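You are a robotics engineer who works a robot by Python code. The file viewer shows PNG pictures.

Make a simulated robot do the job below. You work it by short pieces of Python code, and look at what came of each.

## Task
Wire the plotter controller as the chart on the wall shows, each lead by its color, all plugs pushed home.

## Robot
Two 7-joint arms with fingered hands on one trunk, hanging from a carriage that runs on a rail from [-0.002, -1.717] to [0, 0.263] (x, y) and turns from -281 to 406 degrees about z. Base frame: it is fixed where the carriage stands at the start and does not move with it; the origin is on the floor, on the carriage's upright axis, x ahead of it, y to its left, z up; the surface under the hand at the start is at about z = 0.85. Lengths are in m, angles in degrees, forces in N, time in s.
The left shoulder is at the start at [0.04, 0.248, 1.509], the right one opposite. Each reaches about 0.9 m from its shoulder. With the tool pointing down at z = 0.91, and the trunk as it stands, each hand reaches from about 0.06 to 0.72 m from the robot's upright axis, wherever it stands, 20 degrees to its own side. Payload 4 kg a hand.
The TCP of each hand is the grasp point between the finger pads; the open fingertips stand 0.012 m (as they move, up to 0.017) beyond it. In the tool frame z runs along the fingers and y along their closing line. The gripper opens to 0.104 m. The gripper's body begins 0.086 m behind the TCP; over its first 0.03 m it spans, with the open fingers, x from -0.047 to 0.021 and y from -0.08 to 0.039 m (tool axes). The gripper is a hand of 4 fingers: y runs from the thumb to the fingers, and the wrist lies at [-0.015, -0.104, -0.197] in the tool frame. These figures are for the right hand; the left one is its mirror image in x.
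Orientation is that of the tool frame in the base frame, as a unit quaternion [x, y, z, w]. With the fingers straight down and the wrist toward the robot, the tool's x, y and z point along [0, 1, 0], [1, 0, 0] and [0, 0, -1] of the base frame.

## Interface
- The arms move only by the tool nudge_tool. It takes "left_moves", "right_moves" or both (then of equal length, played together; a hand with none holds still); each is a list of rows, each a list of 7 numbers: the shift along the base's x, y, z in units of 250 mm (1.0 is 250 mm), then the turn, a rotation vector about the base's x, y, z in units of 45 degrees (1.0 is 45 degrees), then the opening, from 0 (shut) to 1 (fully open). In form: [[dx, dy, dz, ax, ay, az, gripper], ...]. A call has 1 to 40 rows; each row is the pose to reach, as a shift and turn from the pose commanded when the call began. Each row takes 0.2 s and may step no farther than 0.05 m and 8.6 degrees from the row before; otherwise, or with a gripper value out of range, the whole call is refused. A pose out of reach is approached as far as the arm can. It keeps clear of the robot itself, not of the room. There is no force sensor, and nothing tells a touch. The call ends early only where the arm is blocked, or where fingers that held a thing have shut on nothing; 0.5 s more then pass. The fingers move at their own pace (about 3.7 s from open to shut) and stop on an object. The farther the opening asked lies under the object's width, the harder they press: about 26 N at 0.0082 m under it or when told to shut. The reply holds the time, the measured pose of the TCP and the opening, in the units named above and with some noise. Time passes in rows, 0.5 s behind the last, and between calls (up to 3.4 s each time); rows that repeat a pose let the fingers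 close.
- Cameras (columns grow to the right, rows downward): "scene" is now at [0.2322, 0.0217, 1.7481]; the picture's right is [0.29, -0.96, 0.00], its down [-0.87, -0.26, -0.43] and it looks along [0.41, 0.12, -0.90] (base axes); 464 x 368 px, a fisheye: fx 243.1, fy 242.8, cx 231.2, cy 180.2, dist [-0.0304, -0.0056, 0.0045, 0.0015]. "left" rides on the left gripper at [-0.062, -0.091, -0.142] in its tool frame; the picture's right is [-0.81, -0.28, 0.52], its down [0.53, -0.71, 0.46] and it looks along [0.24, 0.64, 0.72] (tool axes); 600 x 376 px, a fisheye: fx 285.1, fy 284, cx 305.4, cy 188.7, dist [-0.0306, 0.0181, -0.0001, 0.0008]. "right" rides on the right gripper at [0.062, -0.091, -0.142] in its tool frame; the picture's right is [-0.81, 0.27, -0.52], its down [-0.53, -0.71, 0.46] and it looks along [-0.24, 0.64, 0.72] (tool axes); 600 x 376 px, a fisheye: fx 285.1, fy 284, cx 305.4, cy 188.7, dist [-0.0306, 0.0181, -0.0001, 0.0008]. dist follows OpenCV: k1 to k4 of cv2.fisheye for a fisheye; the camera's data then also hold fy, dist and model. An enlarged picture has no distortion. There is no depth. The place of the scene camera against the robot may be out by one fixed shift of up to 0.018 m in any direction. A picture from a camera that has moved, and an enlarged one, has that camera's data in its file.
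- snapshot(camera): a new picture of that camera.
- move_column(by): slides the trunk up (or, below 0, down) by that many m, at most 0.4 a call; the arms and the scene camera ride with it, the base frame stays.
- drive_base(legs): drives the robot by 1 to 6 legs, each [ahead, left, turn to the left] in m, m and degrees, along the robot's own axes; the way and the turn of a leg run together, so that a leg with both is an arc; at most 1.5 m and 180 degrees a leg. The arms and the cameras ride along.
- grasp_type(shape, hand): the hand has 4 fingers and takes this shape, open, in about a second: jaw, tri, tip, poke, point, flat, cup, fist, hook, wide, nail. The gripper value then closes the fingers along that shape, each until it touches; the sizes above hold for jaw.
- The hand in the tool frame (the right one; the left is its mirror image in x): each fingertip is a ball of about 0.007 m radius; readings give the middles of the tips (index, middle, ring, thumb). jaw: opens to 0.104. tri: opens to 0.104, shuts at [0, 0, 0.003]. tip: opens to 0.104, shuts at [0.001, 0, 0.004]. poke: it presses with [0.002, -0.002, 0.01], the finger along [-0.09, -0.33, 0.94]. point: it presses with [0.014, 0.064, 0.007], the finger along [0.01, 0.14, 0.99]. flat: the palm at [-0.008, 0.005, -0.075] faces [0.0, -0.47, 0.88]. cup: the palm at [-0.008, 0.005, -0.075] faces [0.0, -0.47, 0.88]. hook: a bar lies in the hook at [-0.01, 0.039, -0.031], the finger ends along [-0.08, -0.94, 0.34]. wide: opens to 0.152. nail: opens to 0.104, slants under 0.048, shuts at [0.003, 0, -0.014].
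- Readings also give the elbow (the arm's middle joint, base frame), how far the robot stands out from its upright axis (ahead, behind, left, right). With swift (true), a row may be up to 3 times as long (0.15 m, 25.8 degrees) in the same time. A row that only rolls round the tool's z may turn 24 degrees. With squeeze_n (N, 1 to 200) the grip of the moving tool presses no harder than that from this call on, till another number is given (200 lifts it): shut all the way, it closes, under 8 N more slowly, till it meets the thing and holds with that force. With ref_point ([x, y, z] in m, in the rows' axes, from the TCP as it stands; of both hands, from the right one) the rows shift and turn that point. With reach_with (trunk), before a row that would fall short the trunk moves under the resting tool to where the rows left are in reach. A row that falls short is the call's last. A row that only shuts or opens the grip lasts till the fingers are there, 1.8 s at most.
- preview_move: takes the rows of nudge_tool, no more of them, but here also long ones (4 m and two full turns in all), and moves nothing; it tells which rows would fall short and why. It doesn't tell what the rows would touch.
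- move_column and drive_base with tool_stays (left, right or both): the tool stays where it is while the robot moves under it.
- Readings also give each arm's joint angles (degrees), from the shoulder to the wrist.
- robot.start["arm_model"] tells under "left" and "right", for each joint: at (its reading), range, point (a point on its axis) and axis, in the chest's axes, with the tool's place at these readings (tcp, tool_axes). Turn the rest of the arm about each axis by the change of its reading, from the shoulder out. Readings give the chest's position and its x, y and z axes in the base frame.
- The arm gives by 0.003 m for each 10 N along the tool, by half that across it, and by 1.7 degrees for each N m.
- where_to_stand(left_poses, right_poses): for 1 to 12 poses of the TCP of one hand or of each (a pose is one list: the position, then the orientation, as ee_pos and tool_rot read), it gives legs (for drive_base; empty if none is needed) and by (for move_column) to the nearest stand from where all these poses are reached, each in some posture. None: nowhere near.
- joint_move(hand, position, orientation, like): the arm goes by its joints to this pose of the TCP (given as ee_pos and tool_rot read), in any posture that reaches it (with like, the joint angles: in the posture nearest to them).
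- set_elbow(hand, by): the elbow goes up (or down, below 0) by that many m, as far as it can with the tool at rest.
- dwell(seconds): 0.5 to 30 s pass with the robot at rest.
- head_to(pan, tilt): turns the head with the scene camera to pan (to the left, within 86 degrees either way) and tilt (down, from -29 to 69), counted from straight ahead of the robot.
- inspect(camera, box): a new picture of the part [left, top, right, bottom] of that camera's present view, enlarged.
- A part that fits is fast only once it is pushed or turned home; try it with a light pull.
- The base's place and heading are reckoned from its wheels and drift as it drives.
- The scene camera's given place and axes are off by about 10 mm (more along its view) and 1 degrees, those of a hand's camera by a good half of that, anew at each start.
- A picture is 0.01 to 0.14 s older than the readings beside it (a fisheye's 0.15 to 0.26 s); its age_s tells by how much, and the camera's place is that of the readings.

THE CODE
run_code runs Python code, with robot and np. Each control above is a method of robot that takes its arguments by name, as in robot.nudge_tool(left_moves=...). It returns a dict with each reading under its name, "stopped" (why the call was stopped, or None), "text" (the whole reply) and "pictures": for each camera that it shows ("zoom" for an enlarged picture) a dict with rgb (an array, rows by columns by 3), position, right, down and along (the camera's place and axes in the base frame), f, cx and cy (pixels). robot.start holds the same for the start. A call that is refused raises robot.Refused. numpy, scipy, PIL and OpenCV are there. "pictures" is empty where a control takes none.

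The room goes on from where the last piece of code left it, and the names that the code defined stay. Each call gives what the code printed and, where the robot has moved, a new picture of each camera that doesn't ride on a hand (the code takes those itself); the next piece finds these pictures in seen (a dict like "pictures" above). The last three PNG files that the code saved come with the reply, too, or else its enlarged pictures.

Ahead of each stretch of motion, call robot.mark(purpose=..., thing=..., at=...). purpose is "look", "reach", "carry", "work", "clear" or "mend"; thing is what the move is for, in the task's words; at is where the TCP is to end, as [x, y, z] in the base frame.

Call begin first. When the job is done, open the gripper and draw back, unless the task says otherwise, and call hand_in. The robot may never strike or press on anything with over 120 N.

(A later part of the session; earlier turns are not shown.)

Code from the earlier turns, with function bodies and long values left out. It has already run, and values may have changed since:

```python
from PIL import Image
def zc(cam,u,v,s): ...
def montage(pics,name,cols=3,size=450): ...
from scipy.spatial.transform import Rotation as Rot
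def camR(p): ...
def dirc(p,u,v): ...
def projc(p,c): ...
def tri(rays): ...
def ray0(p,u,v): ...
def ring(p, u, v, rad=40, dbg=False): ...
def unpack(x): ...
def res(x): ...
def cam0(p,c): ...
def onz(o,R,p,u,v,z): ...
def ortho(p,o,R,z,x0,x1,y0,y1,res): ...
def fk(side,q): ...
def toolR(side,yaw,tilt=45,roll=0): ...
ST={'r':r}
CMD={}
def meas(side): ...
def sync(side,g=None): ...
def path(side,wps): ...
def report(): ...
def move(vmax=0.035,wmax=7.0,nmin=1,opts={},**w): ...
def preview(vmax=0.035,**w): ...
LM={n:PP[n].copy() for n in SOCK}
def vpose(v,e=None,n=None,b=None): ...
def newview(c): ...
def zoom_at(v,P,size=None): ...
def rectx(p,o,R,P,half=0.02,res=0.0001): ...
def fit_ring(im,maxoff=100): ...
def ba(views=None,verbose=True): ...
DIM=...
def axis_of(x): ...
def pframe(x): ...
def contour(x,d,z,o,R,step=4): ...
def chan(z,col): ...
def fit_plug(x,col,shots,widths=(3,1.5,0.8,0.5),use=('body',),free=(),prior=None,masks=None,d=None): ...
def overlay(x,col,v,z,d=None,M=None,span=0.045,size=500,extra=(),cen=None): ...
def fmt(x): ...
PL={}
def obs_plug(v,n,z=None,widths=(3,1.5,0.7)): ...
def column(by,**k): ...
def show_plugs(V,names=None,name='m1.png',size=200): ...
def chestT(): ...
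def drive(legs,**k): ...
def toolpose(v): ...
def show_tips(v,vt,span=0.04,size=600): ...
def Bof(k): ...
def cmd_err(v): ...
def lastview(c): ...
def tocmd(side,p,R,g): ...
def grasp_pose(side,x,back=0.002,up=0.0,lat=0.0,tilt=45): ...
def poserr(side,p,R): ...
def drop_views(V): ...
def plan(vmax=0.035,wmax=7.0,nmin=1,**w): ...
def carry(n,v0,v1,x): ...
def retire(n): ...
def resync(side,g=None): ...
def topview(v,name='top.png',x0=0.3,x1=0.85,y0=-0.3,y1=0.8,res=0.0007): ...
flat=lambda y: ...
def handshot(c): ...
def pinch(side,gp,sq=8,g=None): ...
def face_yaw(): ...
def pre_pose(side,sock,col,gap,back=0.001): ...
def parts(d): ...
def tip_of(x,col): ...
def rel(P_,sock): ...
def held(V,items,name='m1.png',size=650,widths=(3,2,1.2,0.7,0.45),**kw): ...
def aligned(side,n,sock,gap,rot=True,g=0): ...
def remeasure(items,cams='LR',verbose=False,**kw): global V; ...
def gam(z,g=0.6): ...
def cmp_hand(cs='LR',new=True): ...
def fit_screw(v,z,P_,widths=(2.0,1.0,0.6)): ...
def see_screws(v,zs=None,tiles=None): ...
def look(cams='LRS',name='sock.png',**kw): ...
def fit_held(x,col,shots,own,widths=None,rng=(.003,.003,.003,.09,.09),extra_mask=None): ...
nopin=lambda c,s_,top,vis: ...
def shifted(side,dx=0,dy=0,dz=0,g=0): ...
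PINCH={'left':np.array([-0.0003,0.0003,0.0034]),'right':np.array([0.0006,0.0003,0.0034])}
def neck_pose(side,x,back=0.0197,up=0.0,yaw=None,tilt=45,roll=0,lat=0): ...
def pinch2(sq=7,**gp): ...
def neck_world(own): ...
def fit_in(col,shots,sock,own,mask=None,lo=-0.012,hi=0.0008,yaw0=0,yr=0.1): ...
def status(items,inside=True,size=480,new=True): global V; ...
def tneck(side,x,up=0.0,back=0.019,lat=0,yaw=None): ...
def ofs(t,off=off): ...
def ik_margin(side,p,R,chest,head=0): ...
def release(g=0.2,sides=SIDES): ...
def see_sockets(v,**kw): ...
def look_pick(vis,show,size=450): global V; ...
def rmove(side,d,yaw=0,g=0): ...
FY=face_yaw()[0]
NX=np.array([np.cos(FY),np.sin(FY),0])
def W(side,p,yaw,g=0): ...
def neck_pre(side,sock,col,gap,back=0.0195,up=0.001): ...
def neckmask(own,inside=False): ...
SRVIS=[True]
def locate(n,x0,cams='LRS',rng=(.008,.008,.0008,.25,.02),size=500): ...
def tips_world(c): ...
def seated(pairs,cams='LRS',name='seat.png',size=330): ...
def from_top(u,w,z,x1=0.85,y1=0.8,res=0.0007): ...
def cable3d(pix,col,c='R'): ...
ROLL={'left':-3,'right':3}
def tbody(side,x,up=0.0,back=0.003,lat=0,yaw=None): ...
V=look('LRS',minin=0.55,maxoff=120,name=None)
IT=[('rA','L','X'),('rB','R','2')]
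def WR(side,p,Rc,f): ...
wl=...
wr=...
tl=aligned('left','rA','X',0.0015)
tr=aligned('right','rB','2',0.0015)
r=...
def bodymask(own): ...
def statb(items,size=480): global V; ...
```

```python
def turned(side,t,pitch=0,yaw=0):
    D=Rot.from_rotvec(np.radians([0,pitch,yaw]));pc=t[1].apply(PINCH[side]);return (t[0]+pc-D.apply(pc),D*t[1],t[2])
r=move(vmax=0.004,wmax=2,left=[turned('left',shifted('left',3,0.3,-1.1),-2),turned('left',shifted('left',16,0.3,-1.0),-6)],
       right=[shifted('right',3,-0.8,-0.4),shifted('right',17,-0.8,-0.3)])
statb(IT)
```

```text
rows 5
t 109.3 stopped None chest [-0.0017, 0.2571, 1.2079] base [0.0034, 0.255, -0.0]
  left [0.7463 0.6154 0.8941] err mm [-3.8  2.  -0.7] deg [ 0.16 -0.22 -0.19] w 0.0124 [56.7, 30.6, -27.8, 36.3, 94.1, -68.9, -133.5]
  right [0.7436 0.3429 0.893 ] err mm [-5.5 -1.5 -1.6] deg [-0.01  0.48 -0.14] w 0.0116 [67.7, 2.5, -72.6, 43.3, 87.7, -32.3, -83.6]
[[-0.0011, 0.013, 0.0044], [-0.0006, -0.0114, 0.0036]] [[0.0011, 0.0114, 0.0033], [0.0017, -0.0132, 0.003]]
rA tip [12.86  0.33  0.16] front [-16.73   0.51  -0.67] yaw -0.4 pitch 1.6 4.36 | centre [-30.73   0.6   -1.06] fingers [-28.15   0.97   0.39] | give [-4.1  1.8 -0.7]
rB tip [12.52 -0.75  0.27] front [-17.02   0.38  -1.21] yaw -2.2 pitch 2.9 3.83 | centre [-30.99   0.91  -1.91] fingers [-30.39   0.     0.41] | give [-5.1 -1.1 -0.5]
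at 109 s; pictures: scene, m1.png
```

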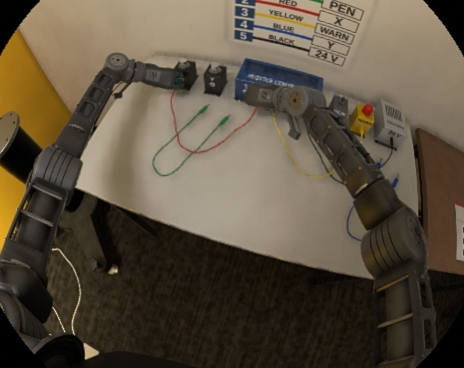

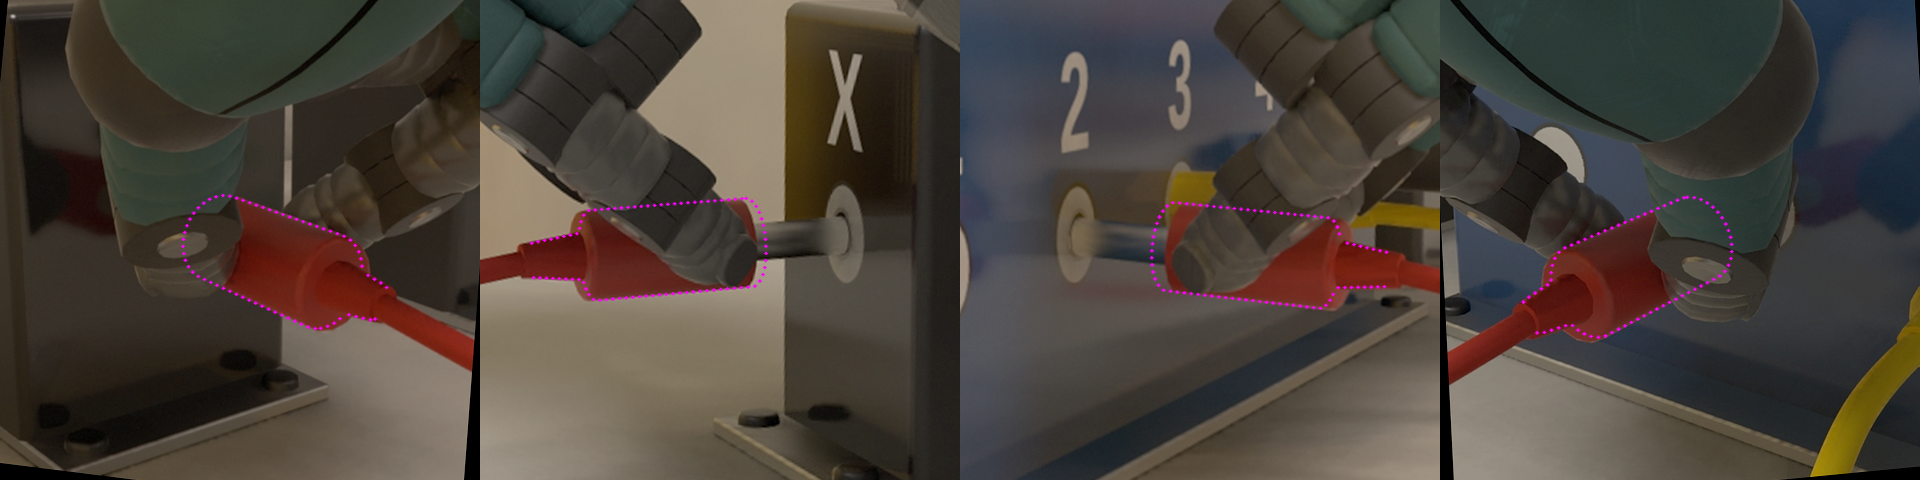

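```python
import inspect as _i
names=['move','tocmd','W','WR','rmove','shifted','turned','release','pinch2','neck_pose','neck_pre','aligned','status','statb','fit_in','held','remeasure','seated','look','rel','cmd_err','toolR','tbody','tneck','poserr','resync','fit_held','carry','retire','locate','look_pick']
statb(IT)
Image.fromarray(np.hstack([V['L']['full']['rgb'],V['R']['full']['rgb']])).resize((1800,564)).save('hands.png')
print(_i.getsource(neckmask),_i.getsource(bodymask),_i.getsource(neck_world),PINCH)
```

```text
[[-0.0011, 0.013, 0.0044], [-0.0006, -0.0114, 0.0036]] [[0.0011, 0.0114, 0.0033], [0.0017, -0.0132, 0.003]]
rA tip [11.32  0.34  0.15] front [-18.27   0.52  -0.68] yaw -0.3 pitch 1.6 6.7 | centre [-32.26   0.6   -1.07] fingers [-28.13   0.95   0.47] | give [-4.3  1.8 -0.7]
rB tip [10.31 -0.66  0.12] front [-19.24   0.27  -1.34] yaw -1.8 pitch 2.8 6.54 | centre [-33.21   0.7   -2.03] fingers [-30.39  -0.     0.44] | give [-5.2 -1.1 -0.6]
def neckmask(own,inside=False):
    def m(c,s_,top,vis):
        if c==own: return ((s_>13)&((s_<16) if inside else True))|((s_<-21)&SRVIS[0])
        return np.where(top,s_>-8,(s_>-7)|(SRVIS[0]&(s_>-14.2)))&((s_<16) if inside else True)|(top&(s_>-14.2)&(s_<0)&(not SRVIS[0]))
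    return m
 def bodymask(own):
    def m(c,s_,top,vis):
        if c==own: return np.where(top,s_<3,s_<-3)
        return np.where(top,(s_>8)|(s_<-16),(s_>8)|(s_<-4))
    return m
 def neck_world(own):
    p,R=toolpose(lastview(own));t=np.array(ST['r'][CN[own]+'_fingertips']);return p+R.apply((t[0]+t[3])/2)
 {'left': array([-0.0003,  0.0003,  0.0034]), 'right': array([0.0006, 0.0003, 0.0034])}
at 109 s; pictures: m1.png, hands.png
```

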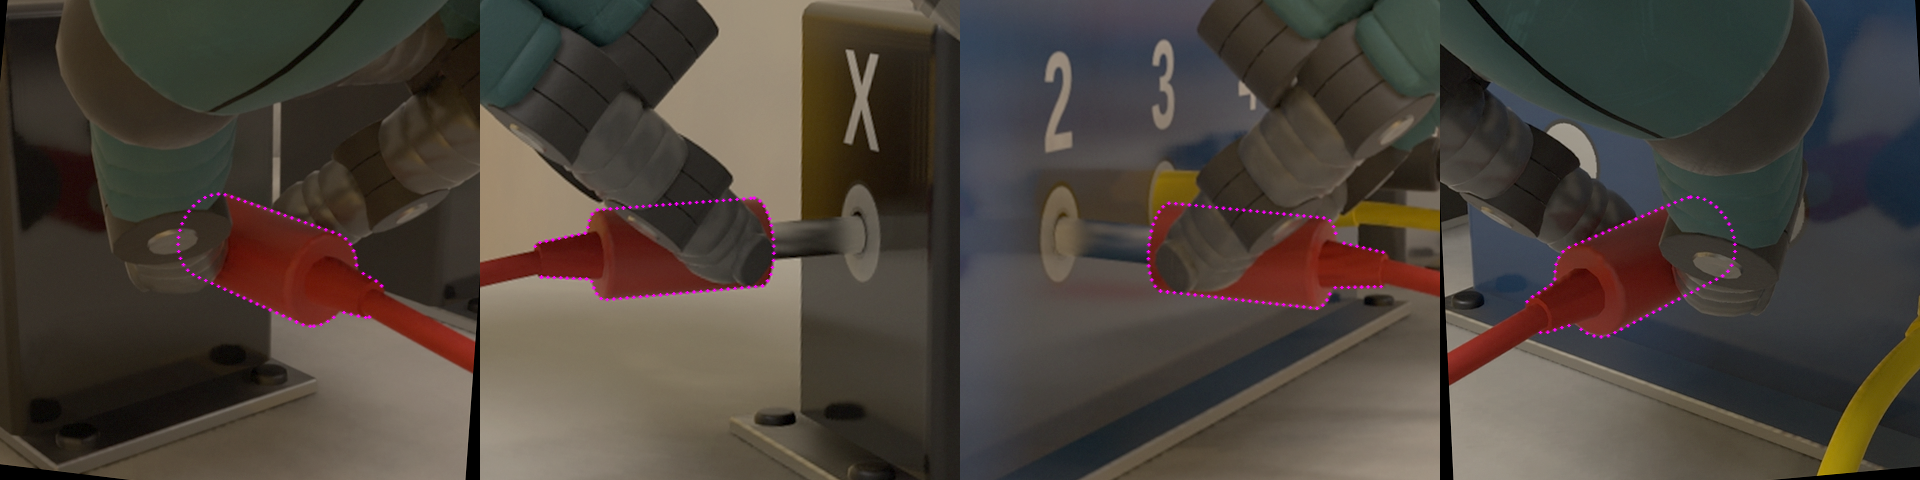

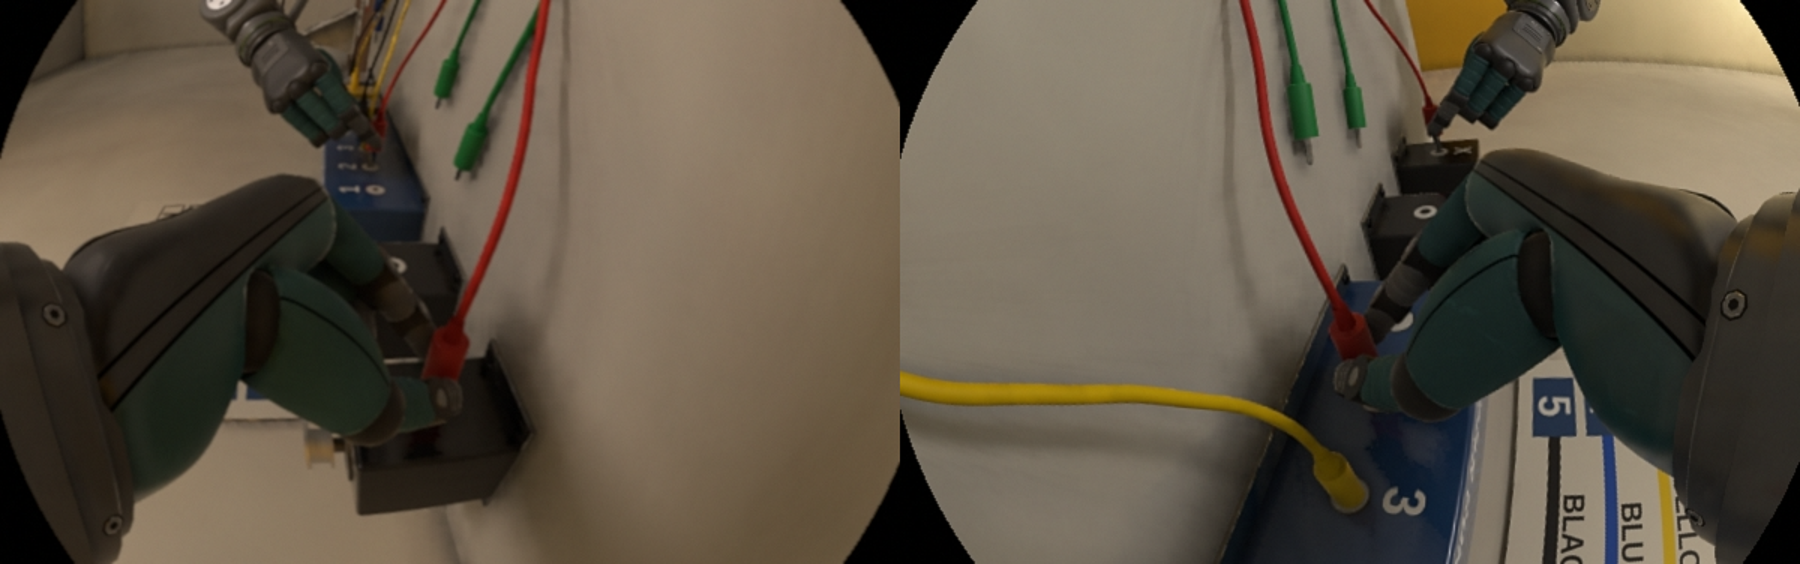

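```python
robot.mark(purpose='reach',thing='necks of the red plugs, to push them home',at=list(map(float,LM['X']-NX*0.054)))
tl=turned('left',shifted('left',-27,0.9,-3.0,0.24),0,6);tr=turned('right',shifted('right',-26.2,1.8,-5.4,0.24),-2,-4.5)
rows=plan(0.012,3.5,3,left=[tl],right=[tr])
for k in rows:
    for r_ in rows[k]: r_[6]=0.24
    e=[-0.003/0.25,0,0,0,0,0]
    rows[k]=[e+[0.24],e+[0.24]]+rows[k]
    print(np.round(rows[k],3))
r=release(0.25)
tl=(tl[0],tl[1],0.25);tr=(tr[0],tr[1],0.25)
move(0.012,3.5,3,left=[tl],right=[tr])
def free_in(items,size=480,span=0.006):
    global V
    print(ST['r']['left_fingertips'][::3],ST['r']['right_fingertips'][::3])
    V=look('LR',minin=0.55,maxoff=60,name=None);ba(verbose=False);tiles=[]
    for n,own,sock in items:
        x=PL[n];col=n[0];fr=min(0,(x[:3]-LM[sock])@NX+0.014);cen=LM[sock]+NX*(fr-0.04)/2
        shots=[(V[c],zoom_at(V[c],cen,max(44,0.09*285/np.linalg.norm(cen-V[c]['o'])))) for c in 'LR'];shots=[s_ for s_ in shots if s_[1]]
        x,dz,sc=fit_in(col,shots,sock,own,neckmask(own,True),lo=fr-span,hi=min(0.0008,fr+span),yr=0.13);PL[n]=x
        print(n,'tip',rel(tip_of(x,col),sock),'front',rel(x[:3]+axis_of(x)*0.014,sock),'yaw %.1f pitch %.1f'%(np.degrees(x[3]-FY),np.degrees(x[4])),round(sc,2),'| neck',rel(x[:3]-axis_of(x)*0.019,sock),'fingers',rel(neck_world(own),sock),'| give',np.round(cmd_err(V[own])[0]*1e3,1))
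        tiles+=[overlay(x,col,v,z,span=0.042,size=size,cen=cen,d=dict(DIM[col],pL=1e-4,ch=0)) for v,z in shots]
    montage(tiles,'m1.png',4,size)
free_in(IT)
```

```text
[[-0.012  0.     0.     0.     0.     0.     0.24 ]
 [-0.012  0.     0.     0.     0.     0.     0.24 ]
 [-0.034  0.001 -0.004  0.     0.     0.042  0.24 ]
 [-0.083  0.002 -0.009  0.     0.     0.103  0.24 ]
 [-0.108  0.003 -0.012  0.     0.     0.133  0.24 ]]
[[-0.012  0.     0.     0.     0.     0.     0.24 ]
 [-0.012  0.     0.     0.     0.     0.     0.24 ]
 [-0.034  0.003 -0.007  0.    -0.014 -0.032  0.24 ]
 [-0.081  0.006 -0.017  0.    -0.034 -0.077  0.24 ]
 [-0.105  0.008 -0.022  0.    -0.044 -0.1    0.24 ]]
[[[0.0001, 0.0196, 0.0033], [0.0001, -0.0208, 0.0018]], [[0.0002, 0.0203, 0.0036], [-0.0006, -0.021, 0.003]]] None
rows 3
t 111.6 stopped None chest [-0.0, 0.2579, 1.2103] base [0.0034, 0.255, -0.0]
  left [0.7217 0.6143 0.8913] err mm [-1.4  0.1 -0.5] deg [ 0.38 -0.01 -0.3 ] w 0.028 [45.6, 38.3, -28.8, 57.0, 94.7, -60.1, -119.9]
  right [0.7203 0.3449 0.8887] err mm [-2.4 -1.6 -0.5] deg [-0.04  0.17 -0.17] w 0.027 [68.8, 8.7, -82.9, 57.5, 69.6, -25.1, -55.0]
[[0.0001, 0.0196, 0.0033], [0.0001, -0.0208, 0.0018]] [[0.0002, 0.0203, 0.0036], [-0.0006, -0.021, 0.003]]
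rA tip [11.34  0.42  0.04] front [-18.25   0.35  -0.72] yaw 0.1 pitch 1.5 5.17 | neck [-51.24   0.27  -1.58] fingers [-51.56   1.61   0.09] | give [-0.6  0.3  0.1]
rB tip [9.97 0.3  0.51] front [-19.61   0.61  -0.55] yaw -0.6 pitch 2.1 4.48 | neck [-52.59   0.95  -1.74] fingers [-51.81   1.89  -2.95] | give [-1.6 -1.4  0.3]
at 112 s; pictures: scene, m1.png
```

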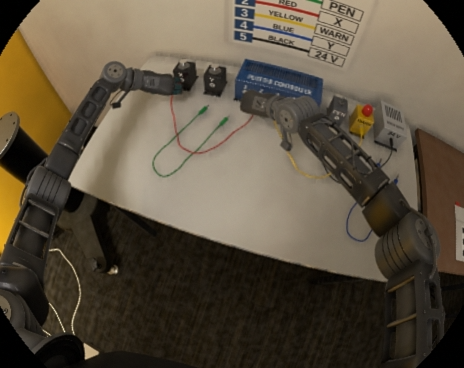

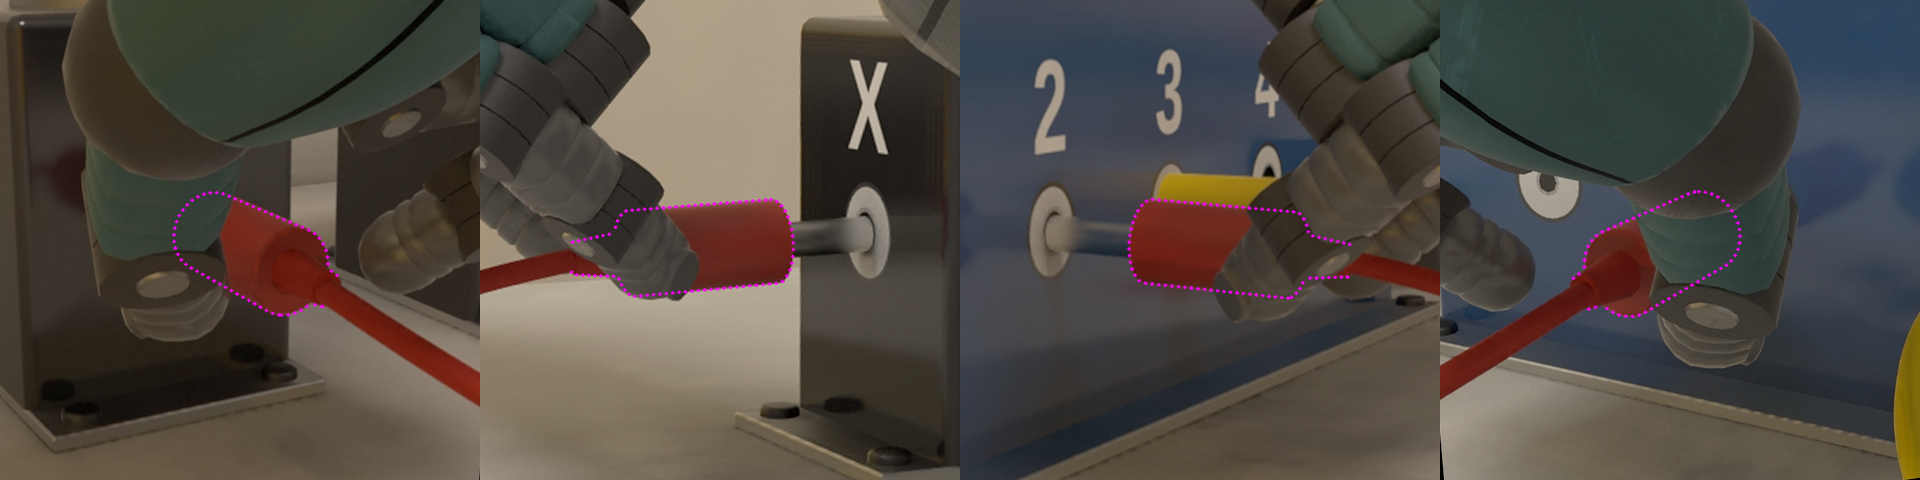

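```python
gl=neck_pose('left',PL['rA'],back=0.0215,up=-0.001,yaw=np.degrees(FY),roll=ROLL['left'])
gr=neck_pose('right',PL['rB'],back=0.0215,up=-0.001,yaw=np.degrees(FY),roll=ROLL['right'])
poserr('left',*gl);poserr('right',*gr)
pinch2(7,left=gl,right=gr)
SRVIS[0]=False
free_in(IT)
```

```text
left actual - wanted mm [2.5 0.4 1.9] deg [ 1.18  0.78 -1.34]
right actual - wanted mm [ 2.8  1.6 -0.7] deg [-0.4   1.05  0.18]
t 114.1 stopped None chest [-0.0001, 0.2575, 1.2103] base [0.0034, 0.255, -0.0]
  left [0.7194 0.6143 0.8906] err mm [-1.1  0.5  0.8] deg [ 0.16  0.03 -0.33] w 0.0001 [43.5, 38.8, -27.6, 58.7, 95.4, -58.2, -119.3]
  right [0.7162 0.3431 0.8876] err mm [-3.7 -1.8 -2.3] deg [-0.23  0.24  0.07] w 0.0 [68.3, 10.1, -83.0, 59.9, 66.3, -24.4, -52.1]
[[-0.0009, 0.0071, 0.0052], [0.0076, -0.0032, -0.0539], [0.0253, -0.0066, -0.0601], [-0.0002, -0.0087, 0.0037]]
[[0.0006, 0.008, 0.005], [-0.0078, -0.004, -0.0537], [-0.0247, -0.0062, -0.0612], [-0.0004, -0.0081, 0.004]]
[[-0.0009, 0.0071, 0.0052], [-0.0002, -0.0087, 0.0037]] [[0.0006, 0.008, 0.005], [-0.0004, -0.0081, 0.004]]
rA tip [11.18 -0.26  0.27] front [-18.38   1.01  -0.42] yaw -2.5 pitch 1.3 7.06 | neck [-51.34   2.42  -1.19] fingers [-54.46   2.19  -3.75] | give [-2.1  1.2 -0.1]
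rB tip [10.23 -0.02  0.54] front [-19.34   0.37  -0.72] yaw -0.7 pitch 2.4 7.28 | neck [-52.31   0.8   -2.13] fingers [-55.29   0.26  -3.7 ] | give [-3.  -1.7 -0.3]
at 114 s; pictures: scene, m1.png
```

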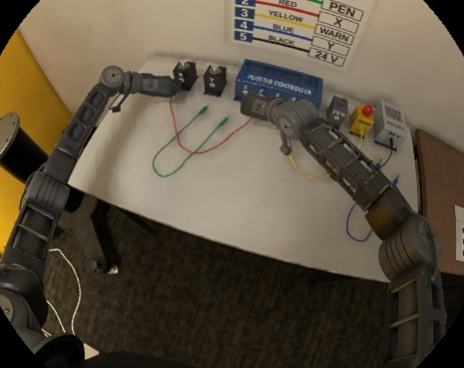

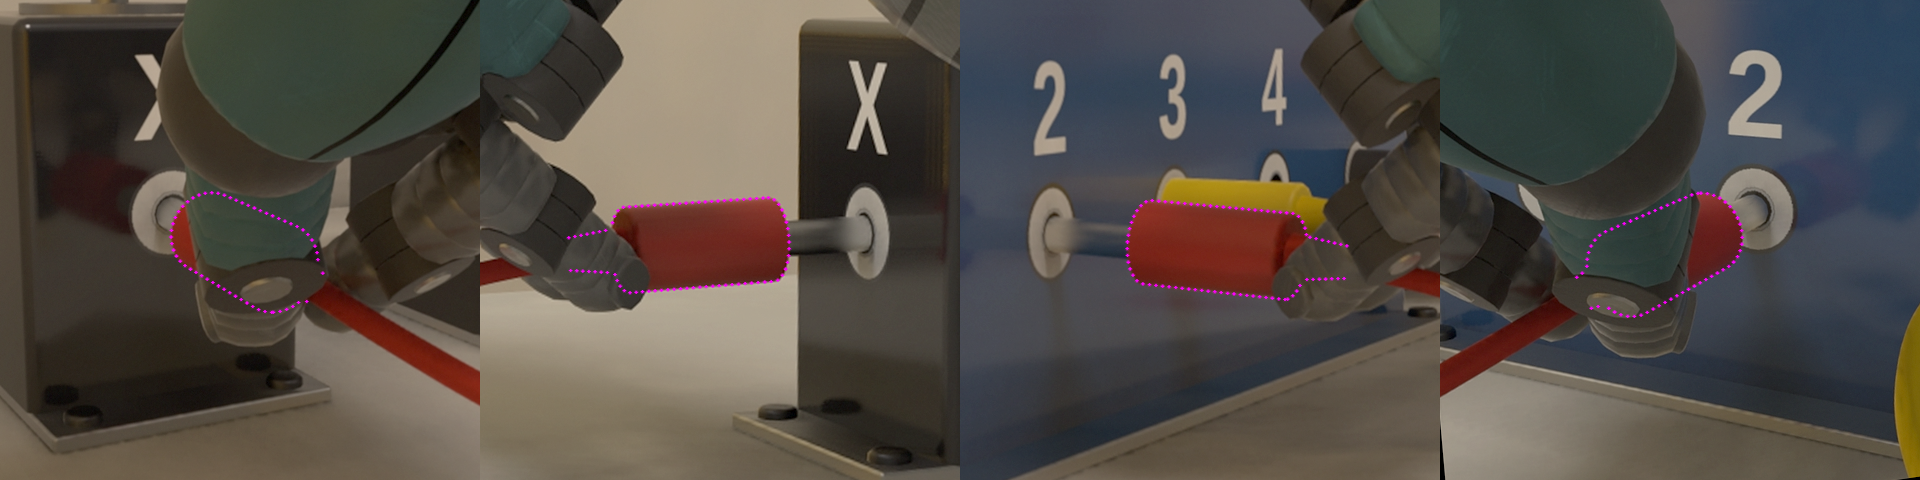

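```python
robot.mark(purpose='work',thing='push the red plugs home in X and 2',at=list(map(float,LM['X']-NX*0.036)))
move(0.005,3,1,left=[shifted('left',1.5,-1.8,1.3),shifted('left',10,-2.4,2.4)],right=[shifted('right',1.5,-0.5,2.0),shifted('right',10,-0.7,3.1)])
def stn(items,size=480):
    global V
    print(ST['r']['left_fingertips'][::3],ST['r']['right_fingertips'][::3])
    V=look('LR',minin=0.55,maxoff=60,name=None);ba(verbose=False);tiles=[]
    for n,own,sock in items:
        col=n[0];fr=min(0,(neck_world(own)-LM[sock])@NX+0.034);cen=LM[sock]+NX*(fr-0.04)/2
        shots=[(V[c],zoom_at(V[c],cen,max(44,0.09*285/np.linalg.norm(cen-V[c]['o'])))) for c in 'LR'];shots=[s_ for s_ in shots if s_[1]]
        x,dz,sc=fit_in(col,shots,sock,own,neckmask(own,True),lo=fr-0.008,hi=min(0.0008,fr+0.005),yr=0.13);PL[n]=x
        print(n,'tip',rel(tip_of(x,col),sock),'front',rel(x[:3]+axis_of(x)*0.014,sock),'yaw %.1f pitch %.1f'%(np.degrees(x[3]-FY),np.degrees(x[4])),round(sc,2),'| neck',rel(x[:3]-axis_of(x)*0.019,sock),'fingers',rel(neck_world(own),sock),'| give',np.round(cmd_err(V[own])[0]*1e3,1))
        tiles+=[overlay(x,col,v,z,span=0.04,size=size,cen=cen,d=dict(DIM[col],pL=1e-4,ch=0)) for v,z in shots]
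    montage(tiles,'m1.png',4,size)
stn(IT)
```

```text
rows 3
t 115.2 stopped None chest [-0.0014, 0.2572, 1.209] base [0.0034, 0.255, -0.0]
  left [0.7276 0.6124 0.89  ] err mm [-2.9  1.1 -2.2] deg [ 0.07  0.19 -0.13] w 0.0001 [45.5, 37.3, -28.1, 56.0, 94.8, -58.6, -119.8]
  right [0.7231 0.3427 0.8912] err mm [-6.8 -1.4 -1.8] deg [-0.33  0.34  0.03] w 0.0 [68.8, 8.7, -82.5, 56.9, 70.3, -24.4, -56.5]
[[-0.0009, 0.0071, 0.0052], [-0.0002, -0.0087, 0.0037]] [[0.0016, 0.0066, 0.0049], [-0.0004, -0.0081, 0.004]]
rA tip [18.05 -0.17  0.17] front [-11.55  -0.04   0.16] yaw -0.2 pitch 0.0 6.98 | neck [-44.55   0.1    0.14] fingers [-47.08  -0.36  -2.34] | give [-4.7  1.  -1. ]
rB tip [17.53  0.38  0.55] front [-12.07   0.27   0.17] yaw 0.2 pitch 0.7 7.31 | neck [-45.07   0.14  -0.25] fingers [-47.98  -0.32  -1.84] | give [-5.3 -1.  -1.1]
at 115 s; pictures: scene, m1.png
```

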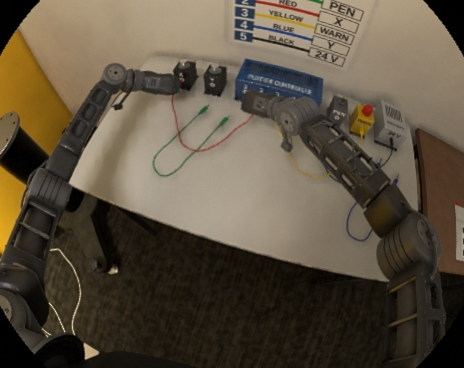

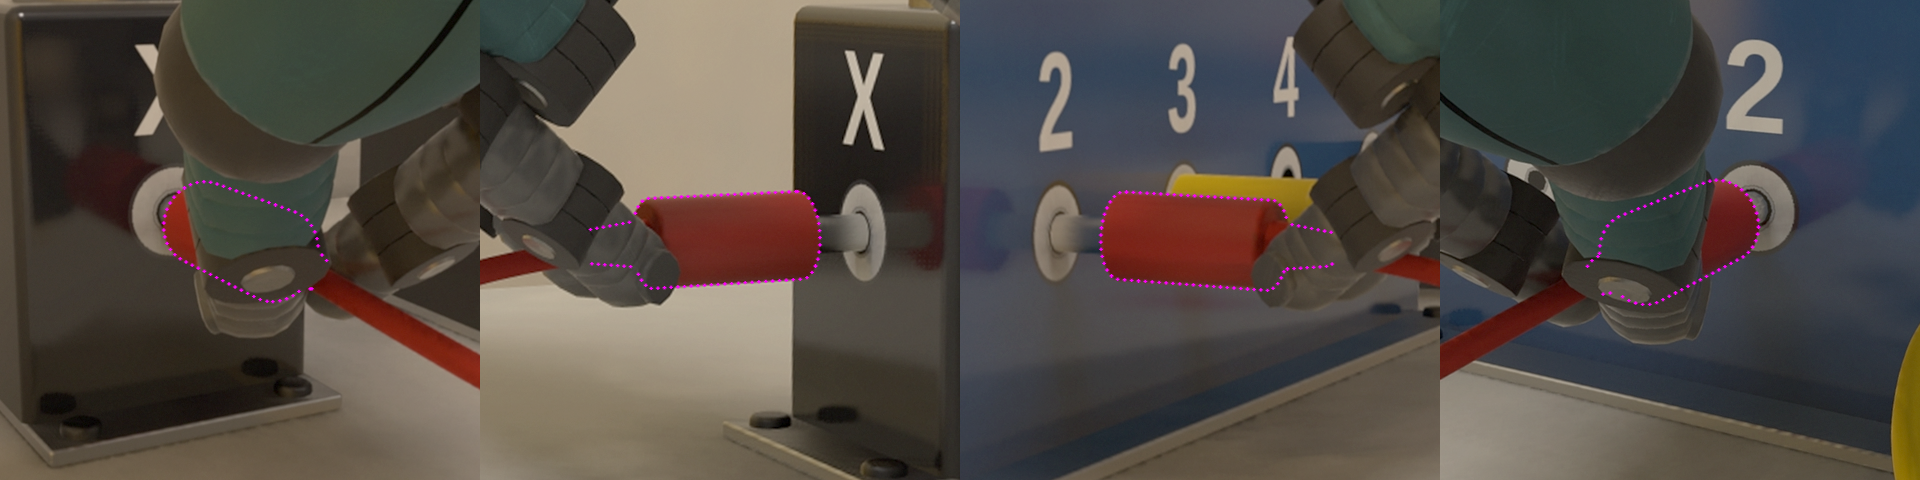

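```python
move(0.005,3,1,left=[shifted('left',14.5,-0.4,0.9)],right=[shifted('right',15,-0.2,1.1)])
stn(IT)
```

```text
rows 4
t 116.5 stopped None chest [-0.0038, 0.257, 1.2092] base [0.0034, 0.255, -0.0]
  left [0.7359 0.6108 0.8903] err mm [-9.1 -0.1 -2.8] deg [ 0.15  0.4  -0.35] w 0.0001 [48.7, 35.0, -28.5, 50.7, 94.3, -59.7, -121.9]
  right [0.7323 0.3432 0.8898] err mm [-12.6  -0.7  -4.3] deg [-0.31  0.85  0.3 ] w 0.0 [68.9, 6.3, -81.1, 51.7, 76.3, -24.9, -64.0]
[[-0.0013, 0.0045, 0.005], [-0.0019, -0.0098, 0.0039]] [[0.0024, 0.005, 0.004], [0.0031, -0.0072, 0.0039]]
rA tip [21.96 -0.66  0.42] front [-7.63 -0.22 -0.27] yaw -0.9 pitch 1.3 6.87 | neck [-40.61   0.28  -1.04] fingers [-40.52  -0.13  -5.9 ] | give [-11.6  -0.2  -4.4]
rB tip [19.97  0.25  0.53] front [-9.63  0.49  0.32] yaw -0.5 pitch 0.4 6.96 | neck [-42.63   0.76   0.08] fingers [-42.35   1.    -5.72] | give [-12.7   0.8  -4.7]
at 116 s; pictures: scene, m1.png
```

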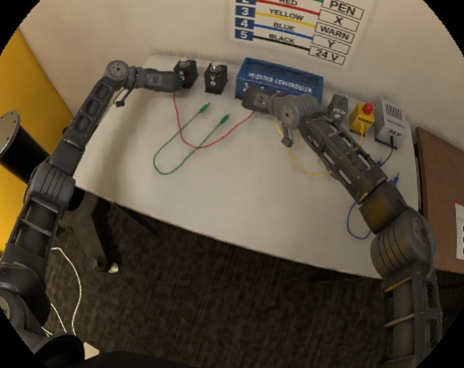

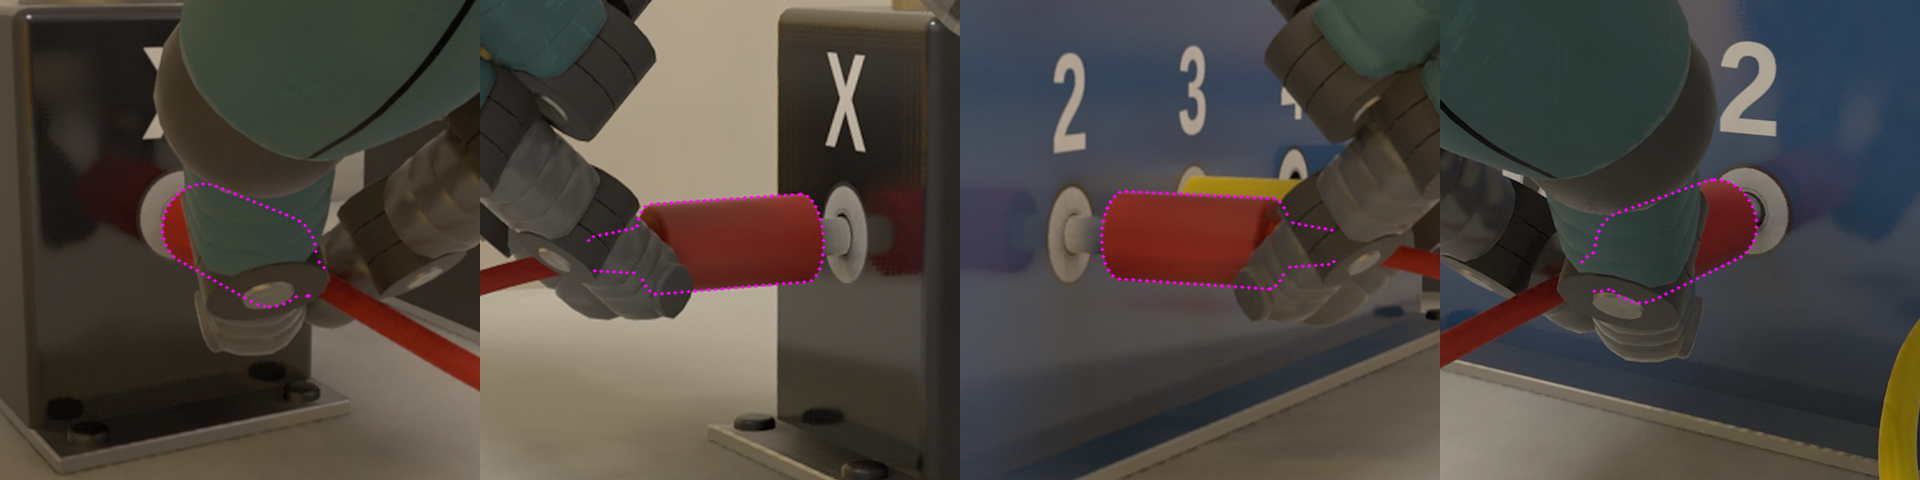

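```python
tiles=[]
for rep in range(2):
    V=look('LR',minin=0.55,maxoff=60,name=None);ba(verbose=False)
    for n,own,sock in IT:
        x=PL[n];cen=x[:3]+NX*0.002
        shots=[(V[c],zoom_at(V[c],cen,max(44,0.07*285/np.linalg.norm(cen-V[c]['o'])))) for c in 'LR']
        x2,dz,sc=fit_held(x,'r',shots,own,extra_mask=neckmask(own,True),rng=(.002,.002,.002,.08,.08))
        print(n,'front',rel(x2[:3]+axis_of(x2)*0.014,sock),'yaw %.2f pitch %.2f'%(np.degrees(x2[3]-FY),np.degrees(x2[4])),dz,round(sc,2))
        if rep==0:
            fr=(x2[:3]-LM[sock])@NX
            tiles+=[overlay(np.r_[LM[sock]+NX*fr,FY,0],'r',v,z,span=0.03,size=900,cen=cen) for v,z in shots]
montage(tiles,'m1.png',2,900)
print(ST['r']['text'])
```

```text
rA front [-7.49 -0.16 -0.21] yaw 0.11 pitch 1.09 dz -0.07 6.37
rB front [-9.81  0.25  0.27] yaw -3.23 pitch -0.12 dz 0.13 6.6
rA front [-7.48 -0.19 -0.24] yaw -0.03 pitch 1.13 dz -0.10 6.34
rB front [-9.85  0.18  0.25] yaw -3.99 pitch -0.21 dz 0.23 6.62
time_s: 116.5
left_ee_pos: [0.7359, 0.6108, 0.8903]
left_tool_rot: [0.925, 0.011, 0.378, 0.026]
left_grip_width: 0.0001
left_shape: tip
left_fingertips: [[-0.0013, 0.0045, 0.005], [0.0084, -0.0032, -0.058], [0.024, -0.0055, -0.0652], [-0.0019, -0.0098, 0.0039]]
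left_joint angles: [48.7, 35.0, -28.5, 50.7, 94.3, -59.7, -121.9]
left_elbow: [0.2655, 0.6805, 1.0486]
right_ee_pos: [0.7323, 0.3432, 0.8898]
right_tool_rot: [0.007, 0.926, 0.024, 0.376]
right_grip_width: 0.0
right_shape: tip
right_fingertips: [[0.0024, 0.005, 0.004], [-0.0079, -0.003, -0.0591], [-0.0246, -0.0044, -0.0666], [0.0031, -0.0072, 0.0039]]
right_joint angles: [68.9, 6.3, -81.1, 51.7, 76.3, -24.9, -64.0]
right_elbow: [0.3466, 0.0057, 1.0972]
left joints allow a turn about the tool's z of: [90.0, -60.0]
right joints allow a turn about the tool's z of: [0.0, -40.0]
trunk travel left (down, up): [-0.332, 0.431]
robot x, y, heading: [0.0034, 0.255, -0.0]
stands out: [0.752, 0.094, 0.53, 0.33]
chest position: [-0.0038, 0.257, 1.2092]
chest axes: [[1.0, 0.002, -0.0034], [-0.002, 1.0, -0.0002], [0.0034, 0.0002, 1.0]]
head pan, tilt: [16.7, 64.6]
at 116 s; pictures: m1.png
```

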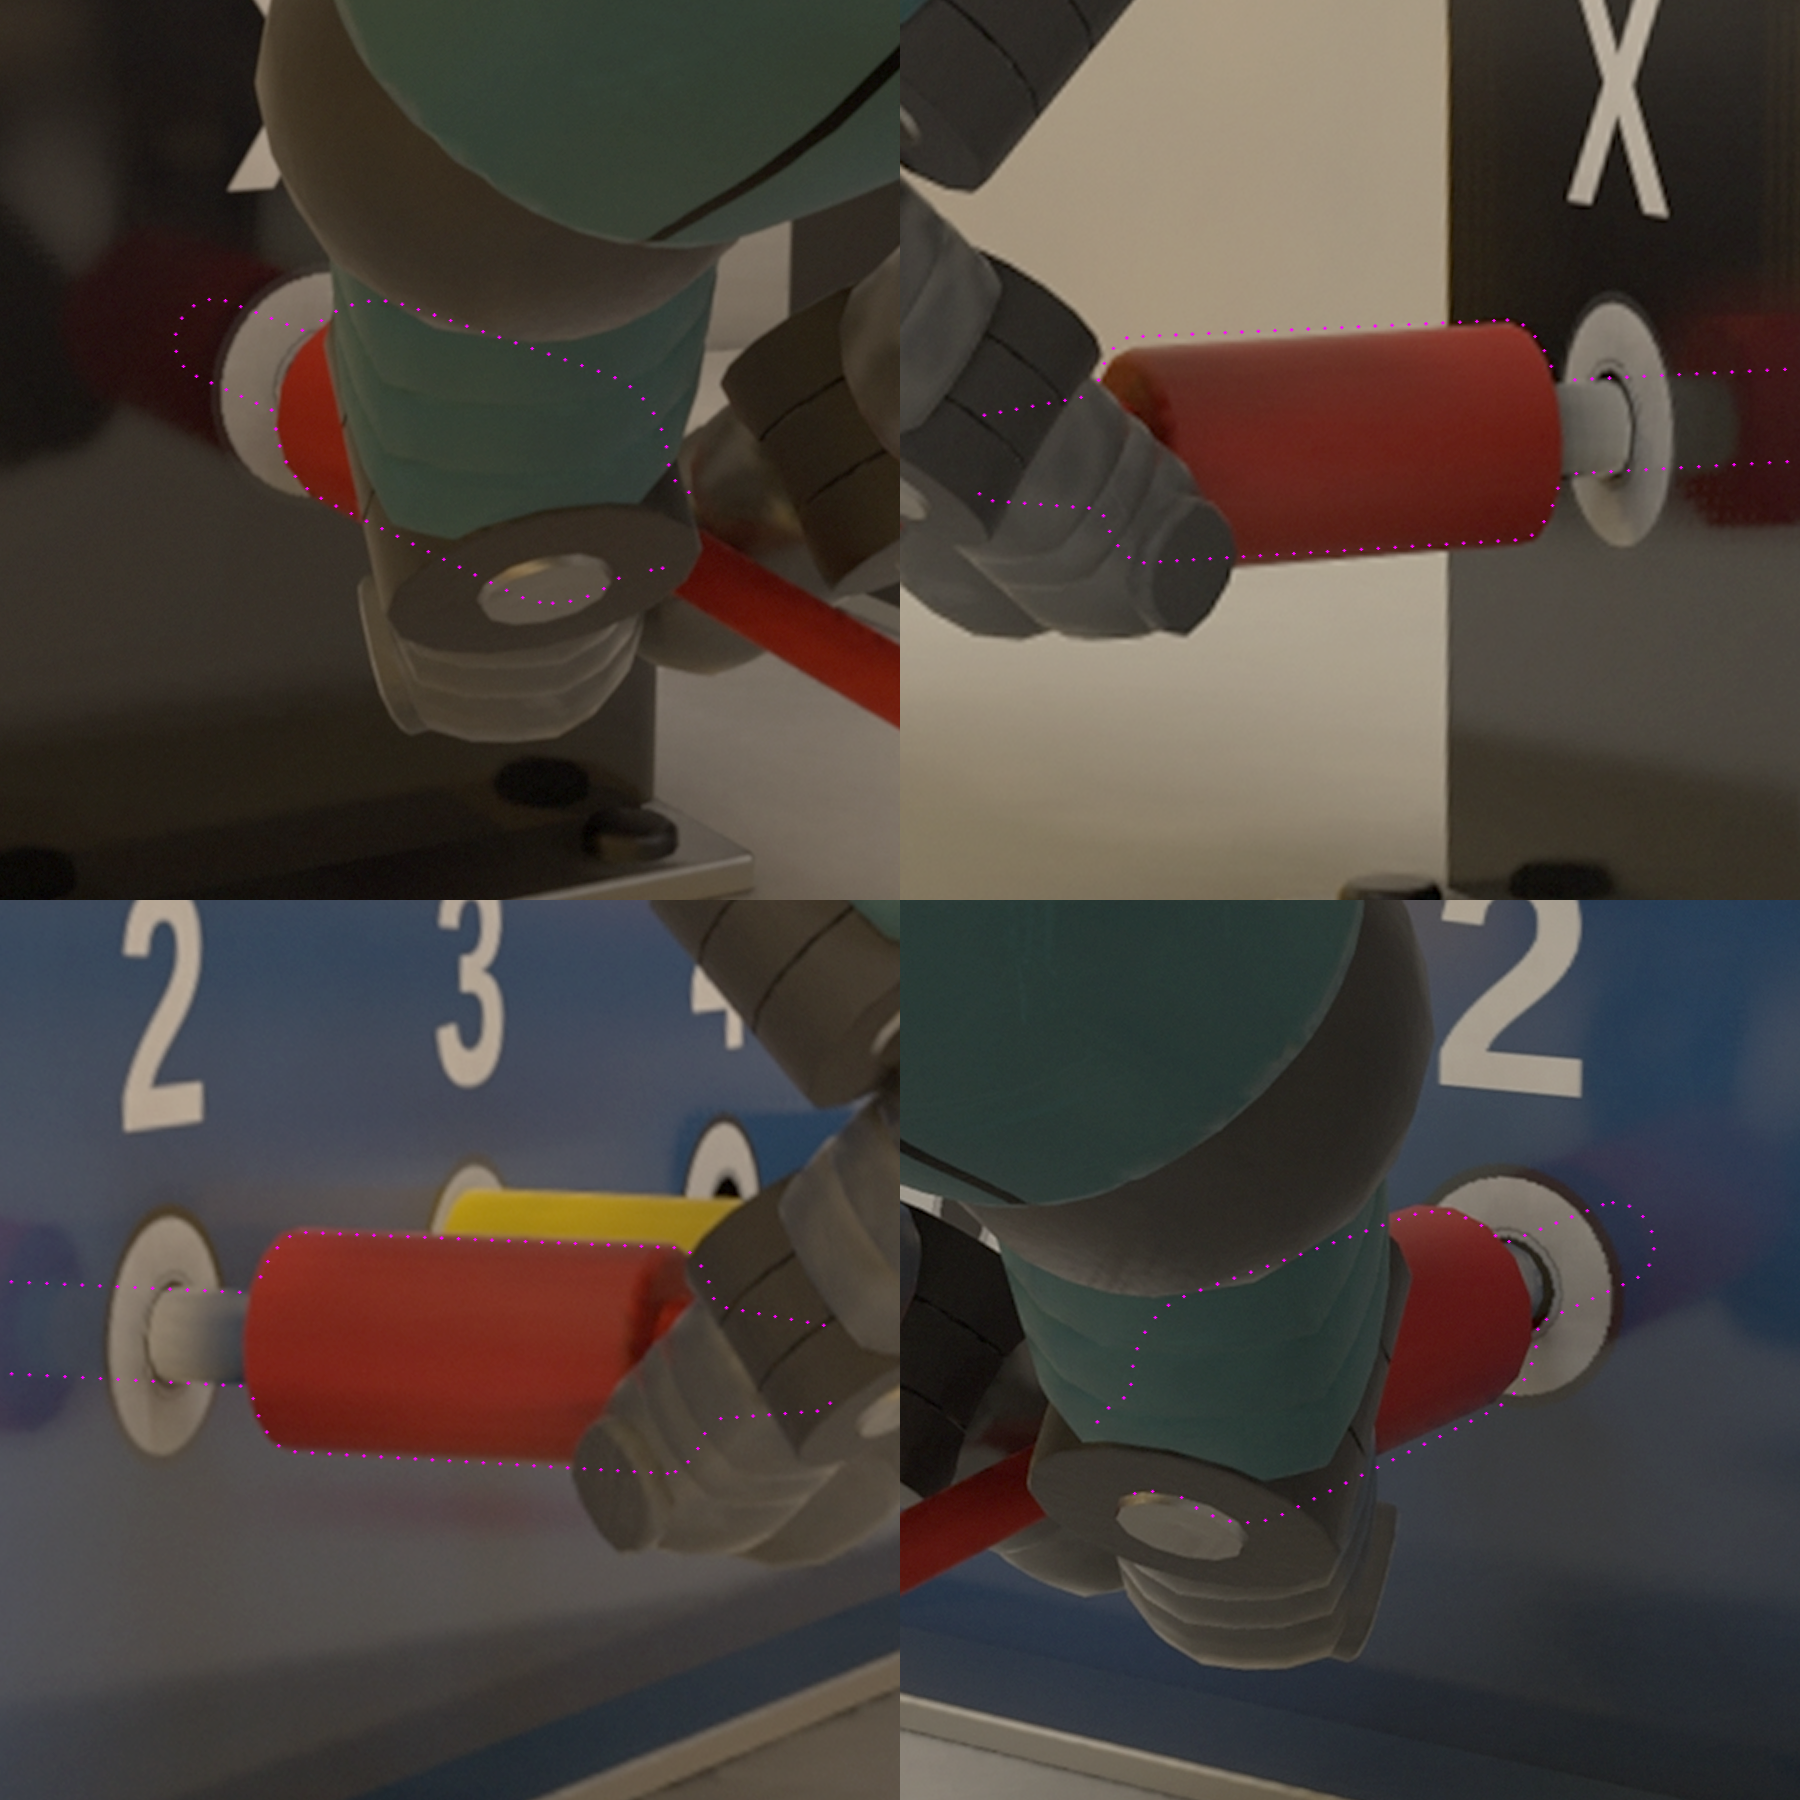

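```python
move(0.001,3,3,left=[shifted('left',0.5,0,2.8)],right=[shifted('right',0.5,-2.0,1.2)])
stn(IT)
```

```text
rows 3
t 117.2 stopped None chest [-0.0038, 0.2571, 1.2092] base [0.0034, 0.255, -0.0]
  left [0.7365 0.6115 0.8903] err mm [-9.   0.6 -5.6] deg [ 0.26  0.4  -0.3 ] w 0.0001 [49.1, 34.8, -28.6, 50.2, 94.2, -59.8, -121.9]
  right [0.7326 0.3431 0.8899] err mm [-12.8   1.2  -5.4] deg [-0.31  0.85  0.3 ] w 0.0 [68.9, 6.3, -81.0, 51.6, 76.5, -24.9, -64.3]
[[-0.0013, 0.0045, 0.005], [-0.0019, -0.0098, 0.0039]] [[0.0024, 0.005, 0.004], [0.0031, -0.0072, 0.0039]]
rA tip [26.21 -1.53  0.3 ] front [-3.36 -0.    0.34] yaw -3.0 pitch -0.1 6.72 | neck [-36.31   1.7    0.39] fingers [-37.4    0.85  -4.24] | give [-8.6  0.6 -5.1]
rB tip [21.74  0.14  0.06] front [-7.86  0.05  0.57] yaw 0.2 pitch -1.0 6.9 | neck [-40.85  -0.04   1.13] fingers [-40.64   0.2   -5.25] | give [-11.4   1.9  -5.1]
at 117 s; pictures: scene, m1.png
```

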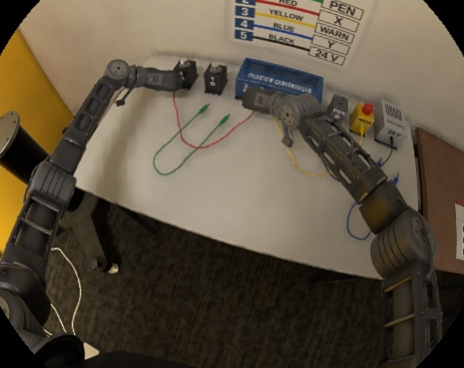

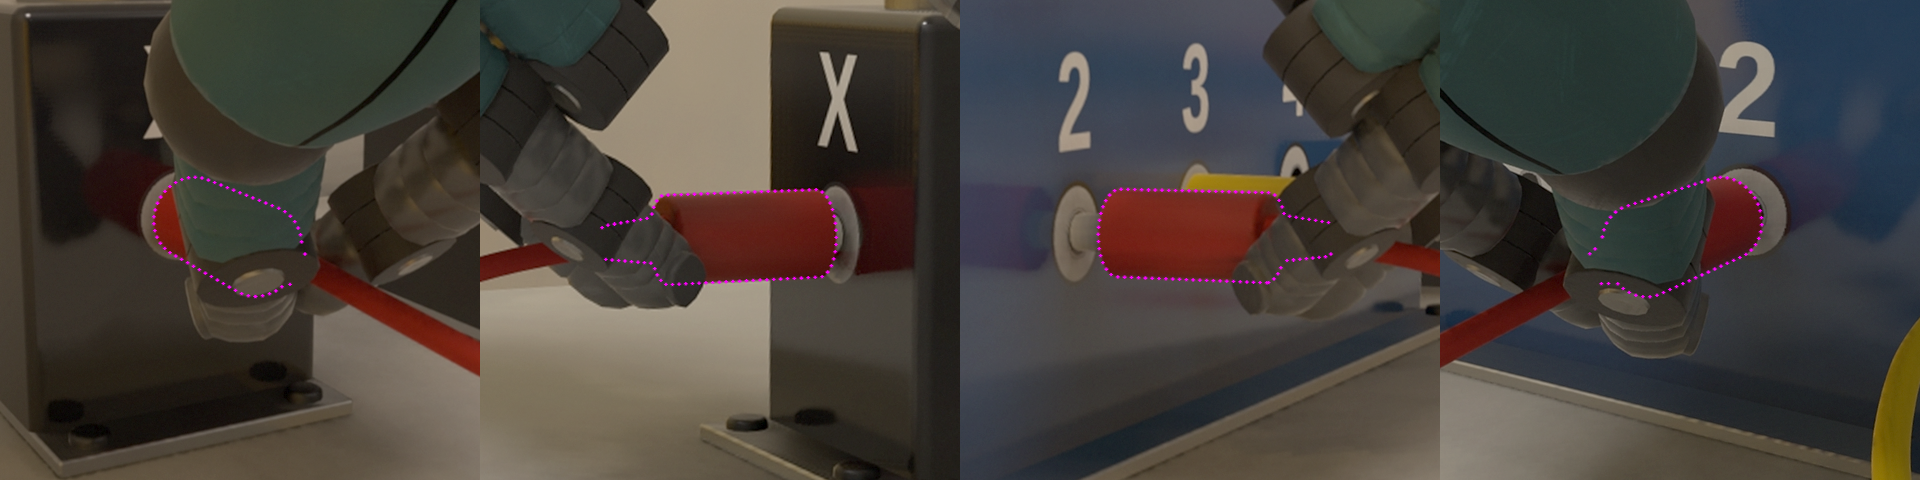

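```python
move(0.001,3,3,left=[shifted('left',3.0,-1.2,-0.2)],right=[shifted('right',1.5,-0.2,-1.6)])
stn(IT)
```

```text
rows 4
t 118.2 stopped None chest [-0.0036, 0.2572, 1.2093] base [0.0034, 0.255, -0.0]
  left [0.7407 0.6104 0.8898] err mm [-7.8  0.7 -5.9] deg [ 0.26  0.4  -0.3 ] w 0.0001 [49.8, 34.3, -28.6, 49.0, 94.1, -59.9, -122.6]
  right [0.7349 0.3432 0.8894] err mm [-12.    1.5  -4.3] deg [-0.31  0.74  0.3 ] w 0.0 [68.8, 6.0, -80.7, 50.9, 77.3, -24.9, -65.6]
[[-0.0013, 0.0045, 0.005], [-0.0019, -0.0098, 0.0039]] [[0.0012, 0.0053, 0.0045], [0.0031, -0.0072, 0.0039]]
rA tip [28.51  0.14  0.17] front [-1.09 -0.08  0.32] yaw 0.4 pitch -0.3 6.46 | neck [-34.09  -0.31   0.5 ] fingers [-34.86   0.5   -4.77] | give [-9.1  1.5 -5.4]
rB tip [23.43  1.22  0.35] front [-6.14 -0.03  0.42] yaw 2.4 pitch -0.1 7.12 | neck [-39.11  -1.41   0.49] fingers [-38.07  -0.3   -5.59] | give [-10.9   1.4  -4. ]
at 118 s; pictures: scene, m1.png
```

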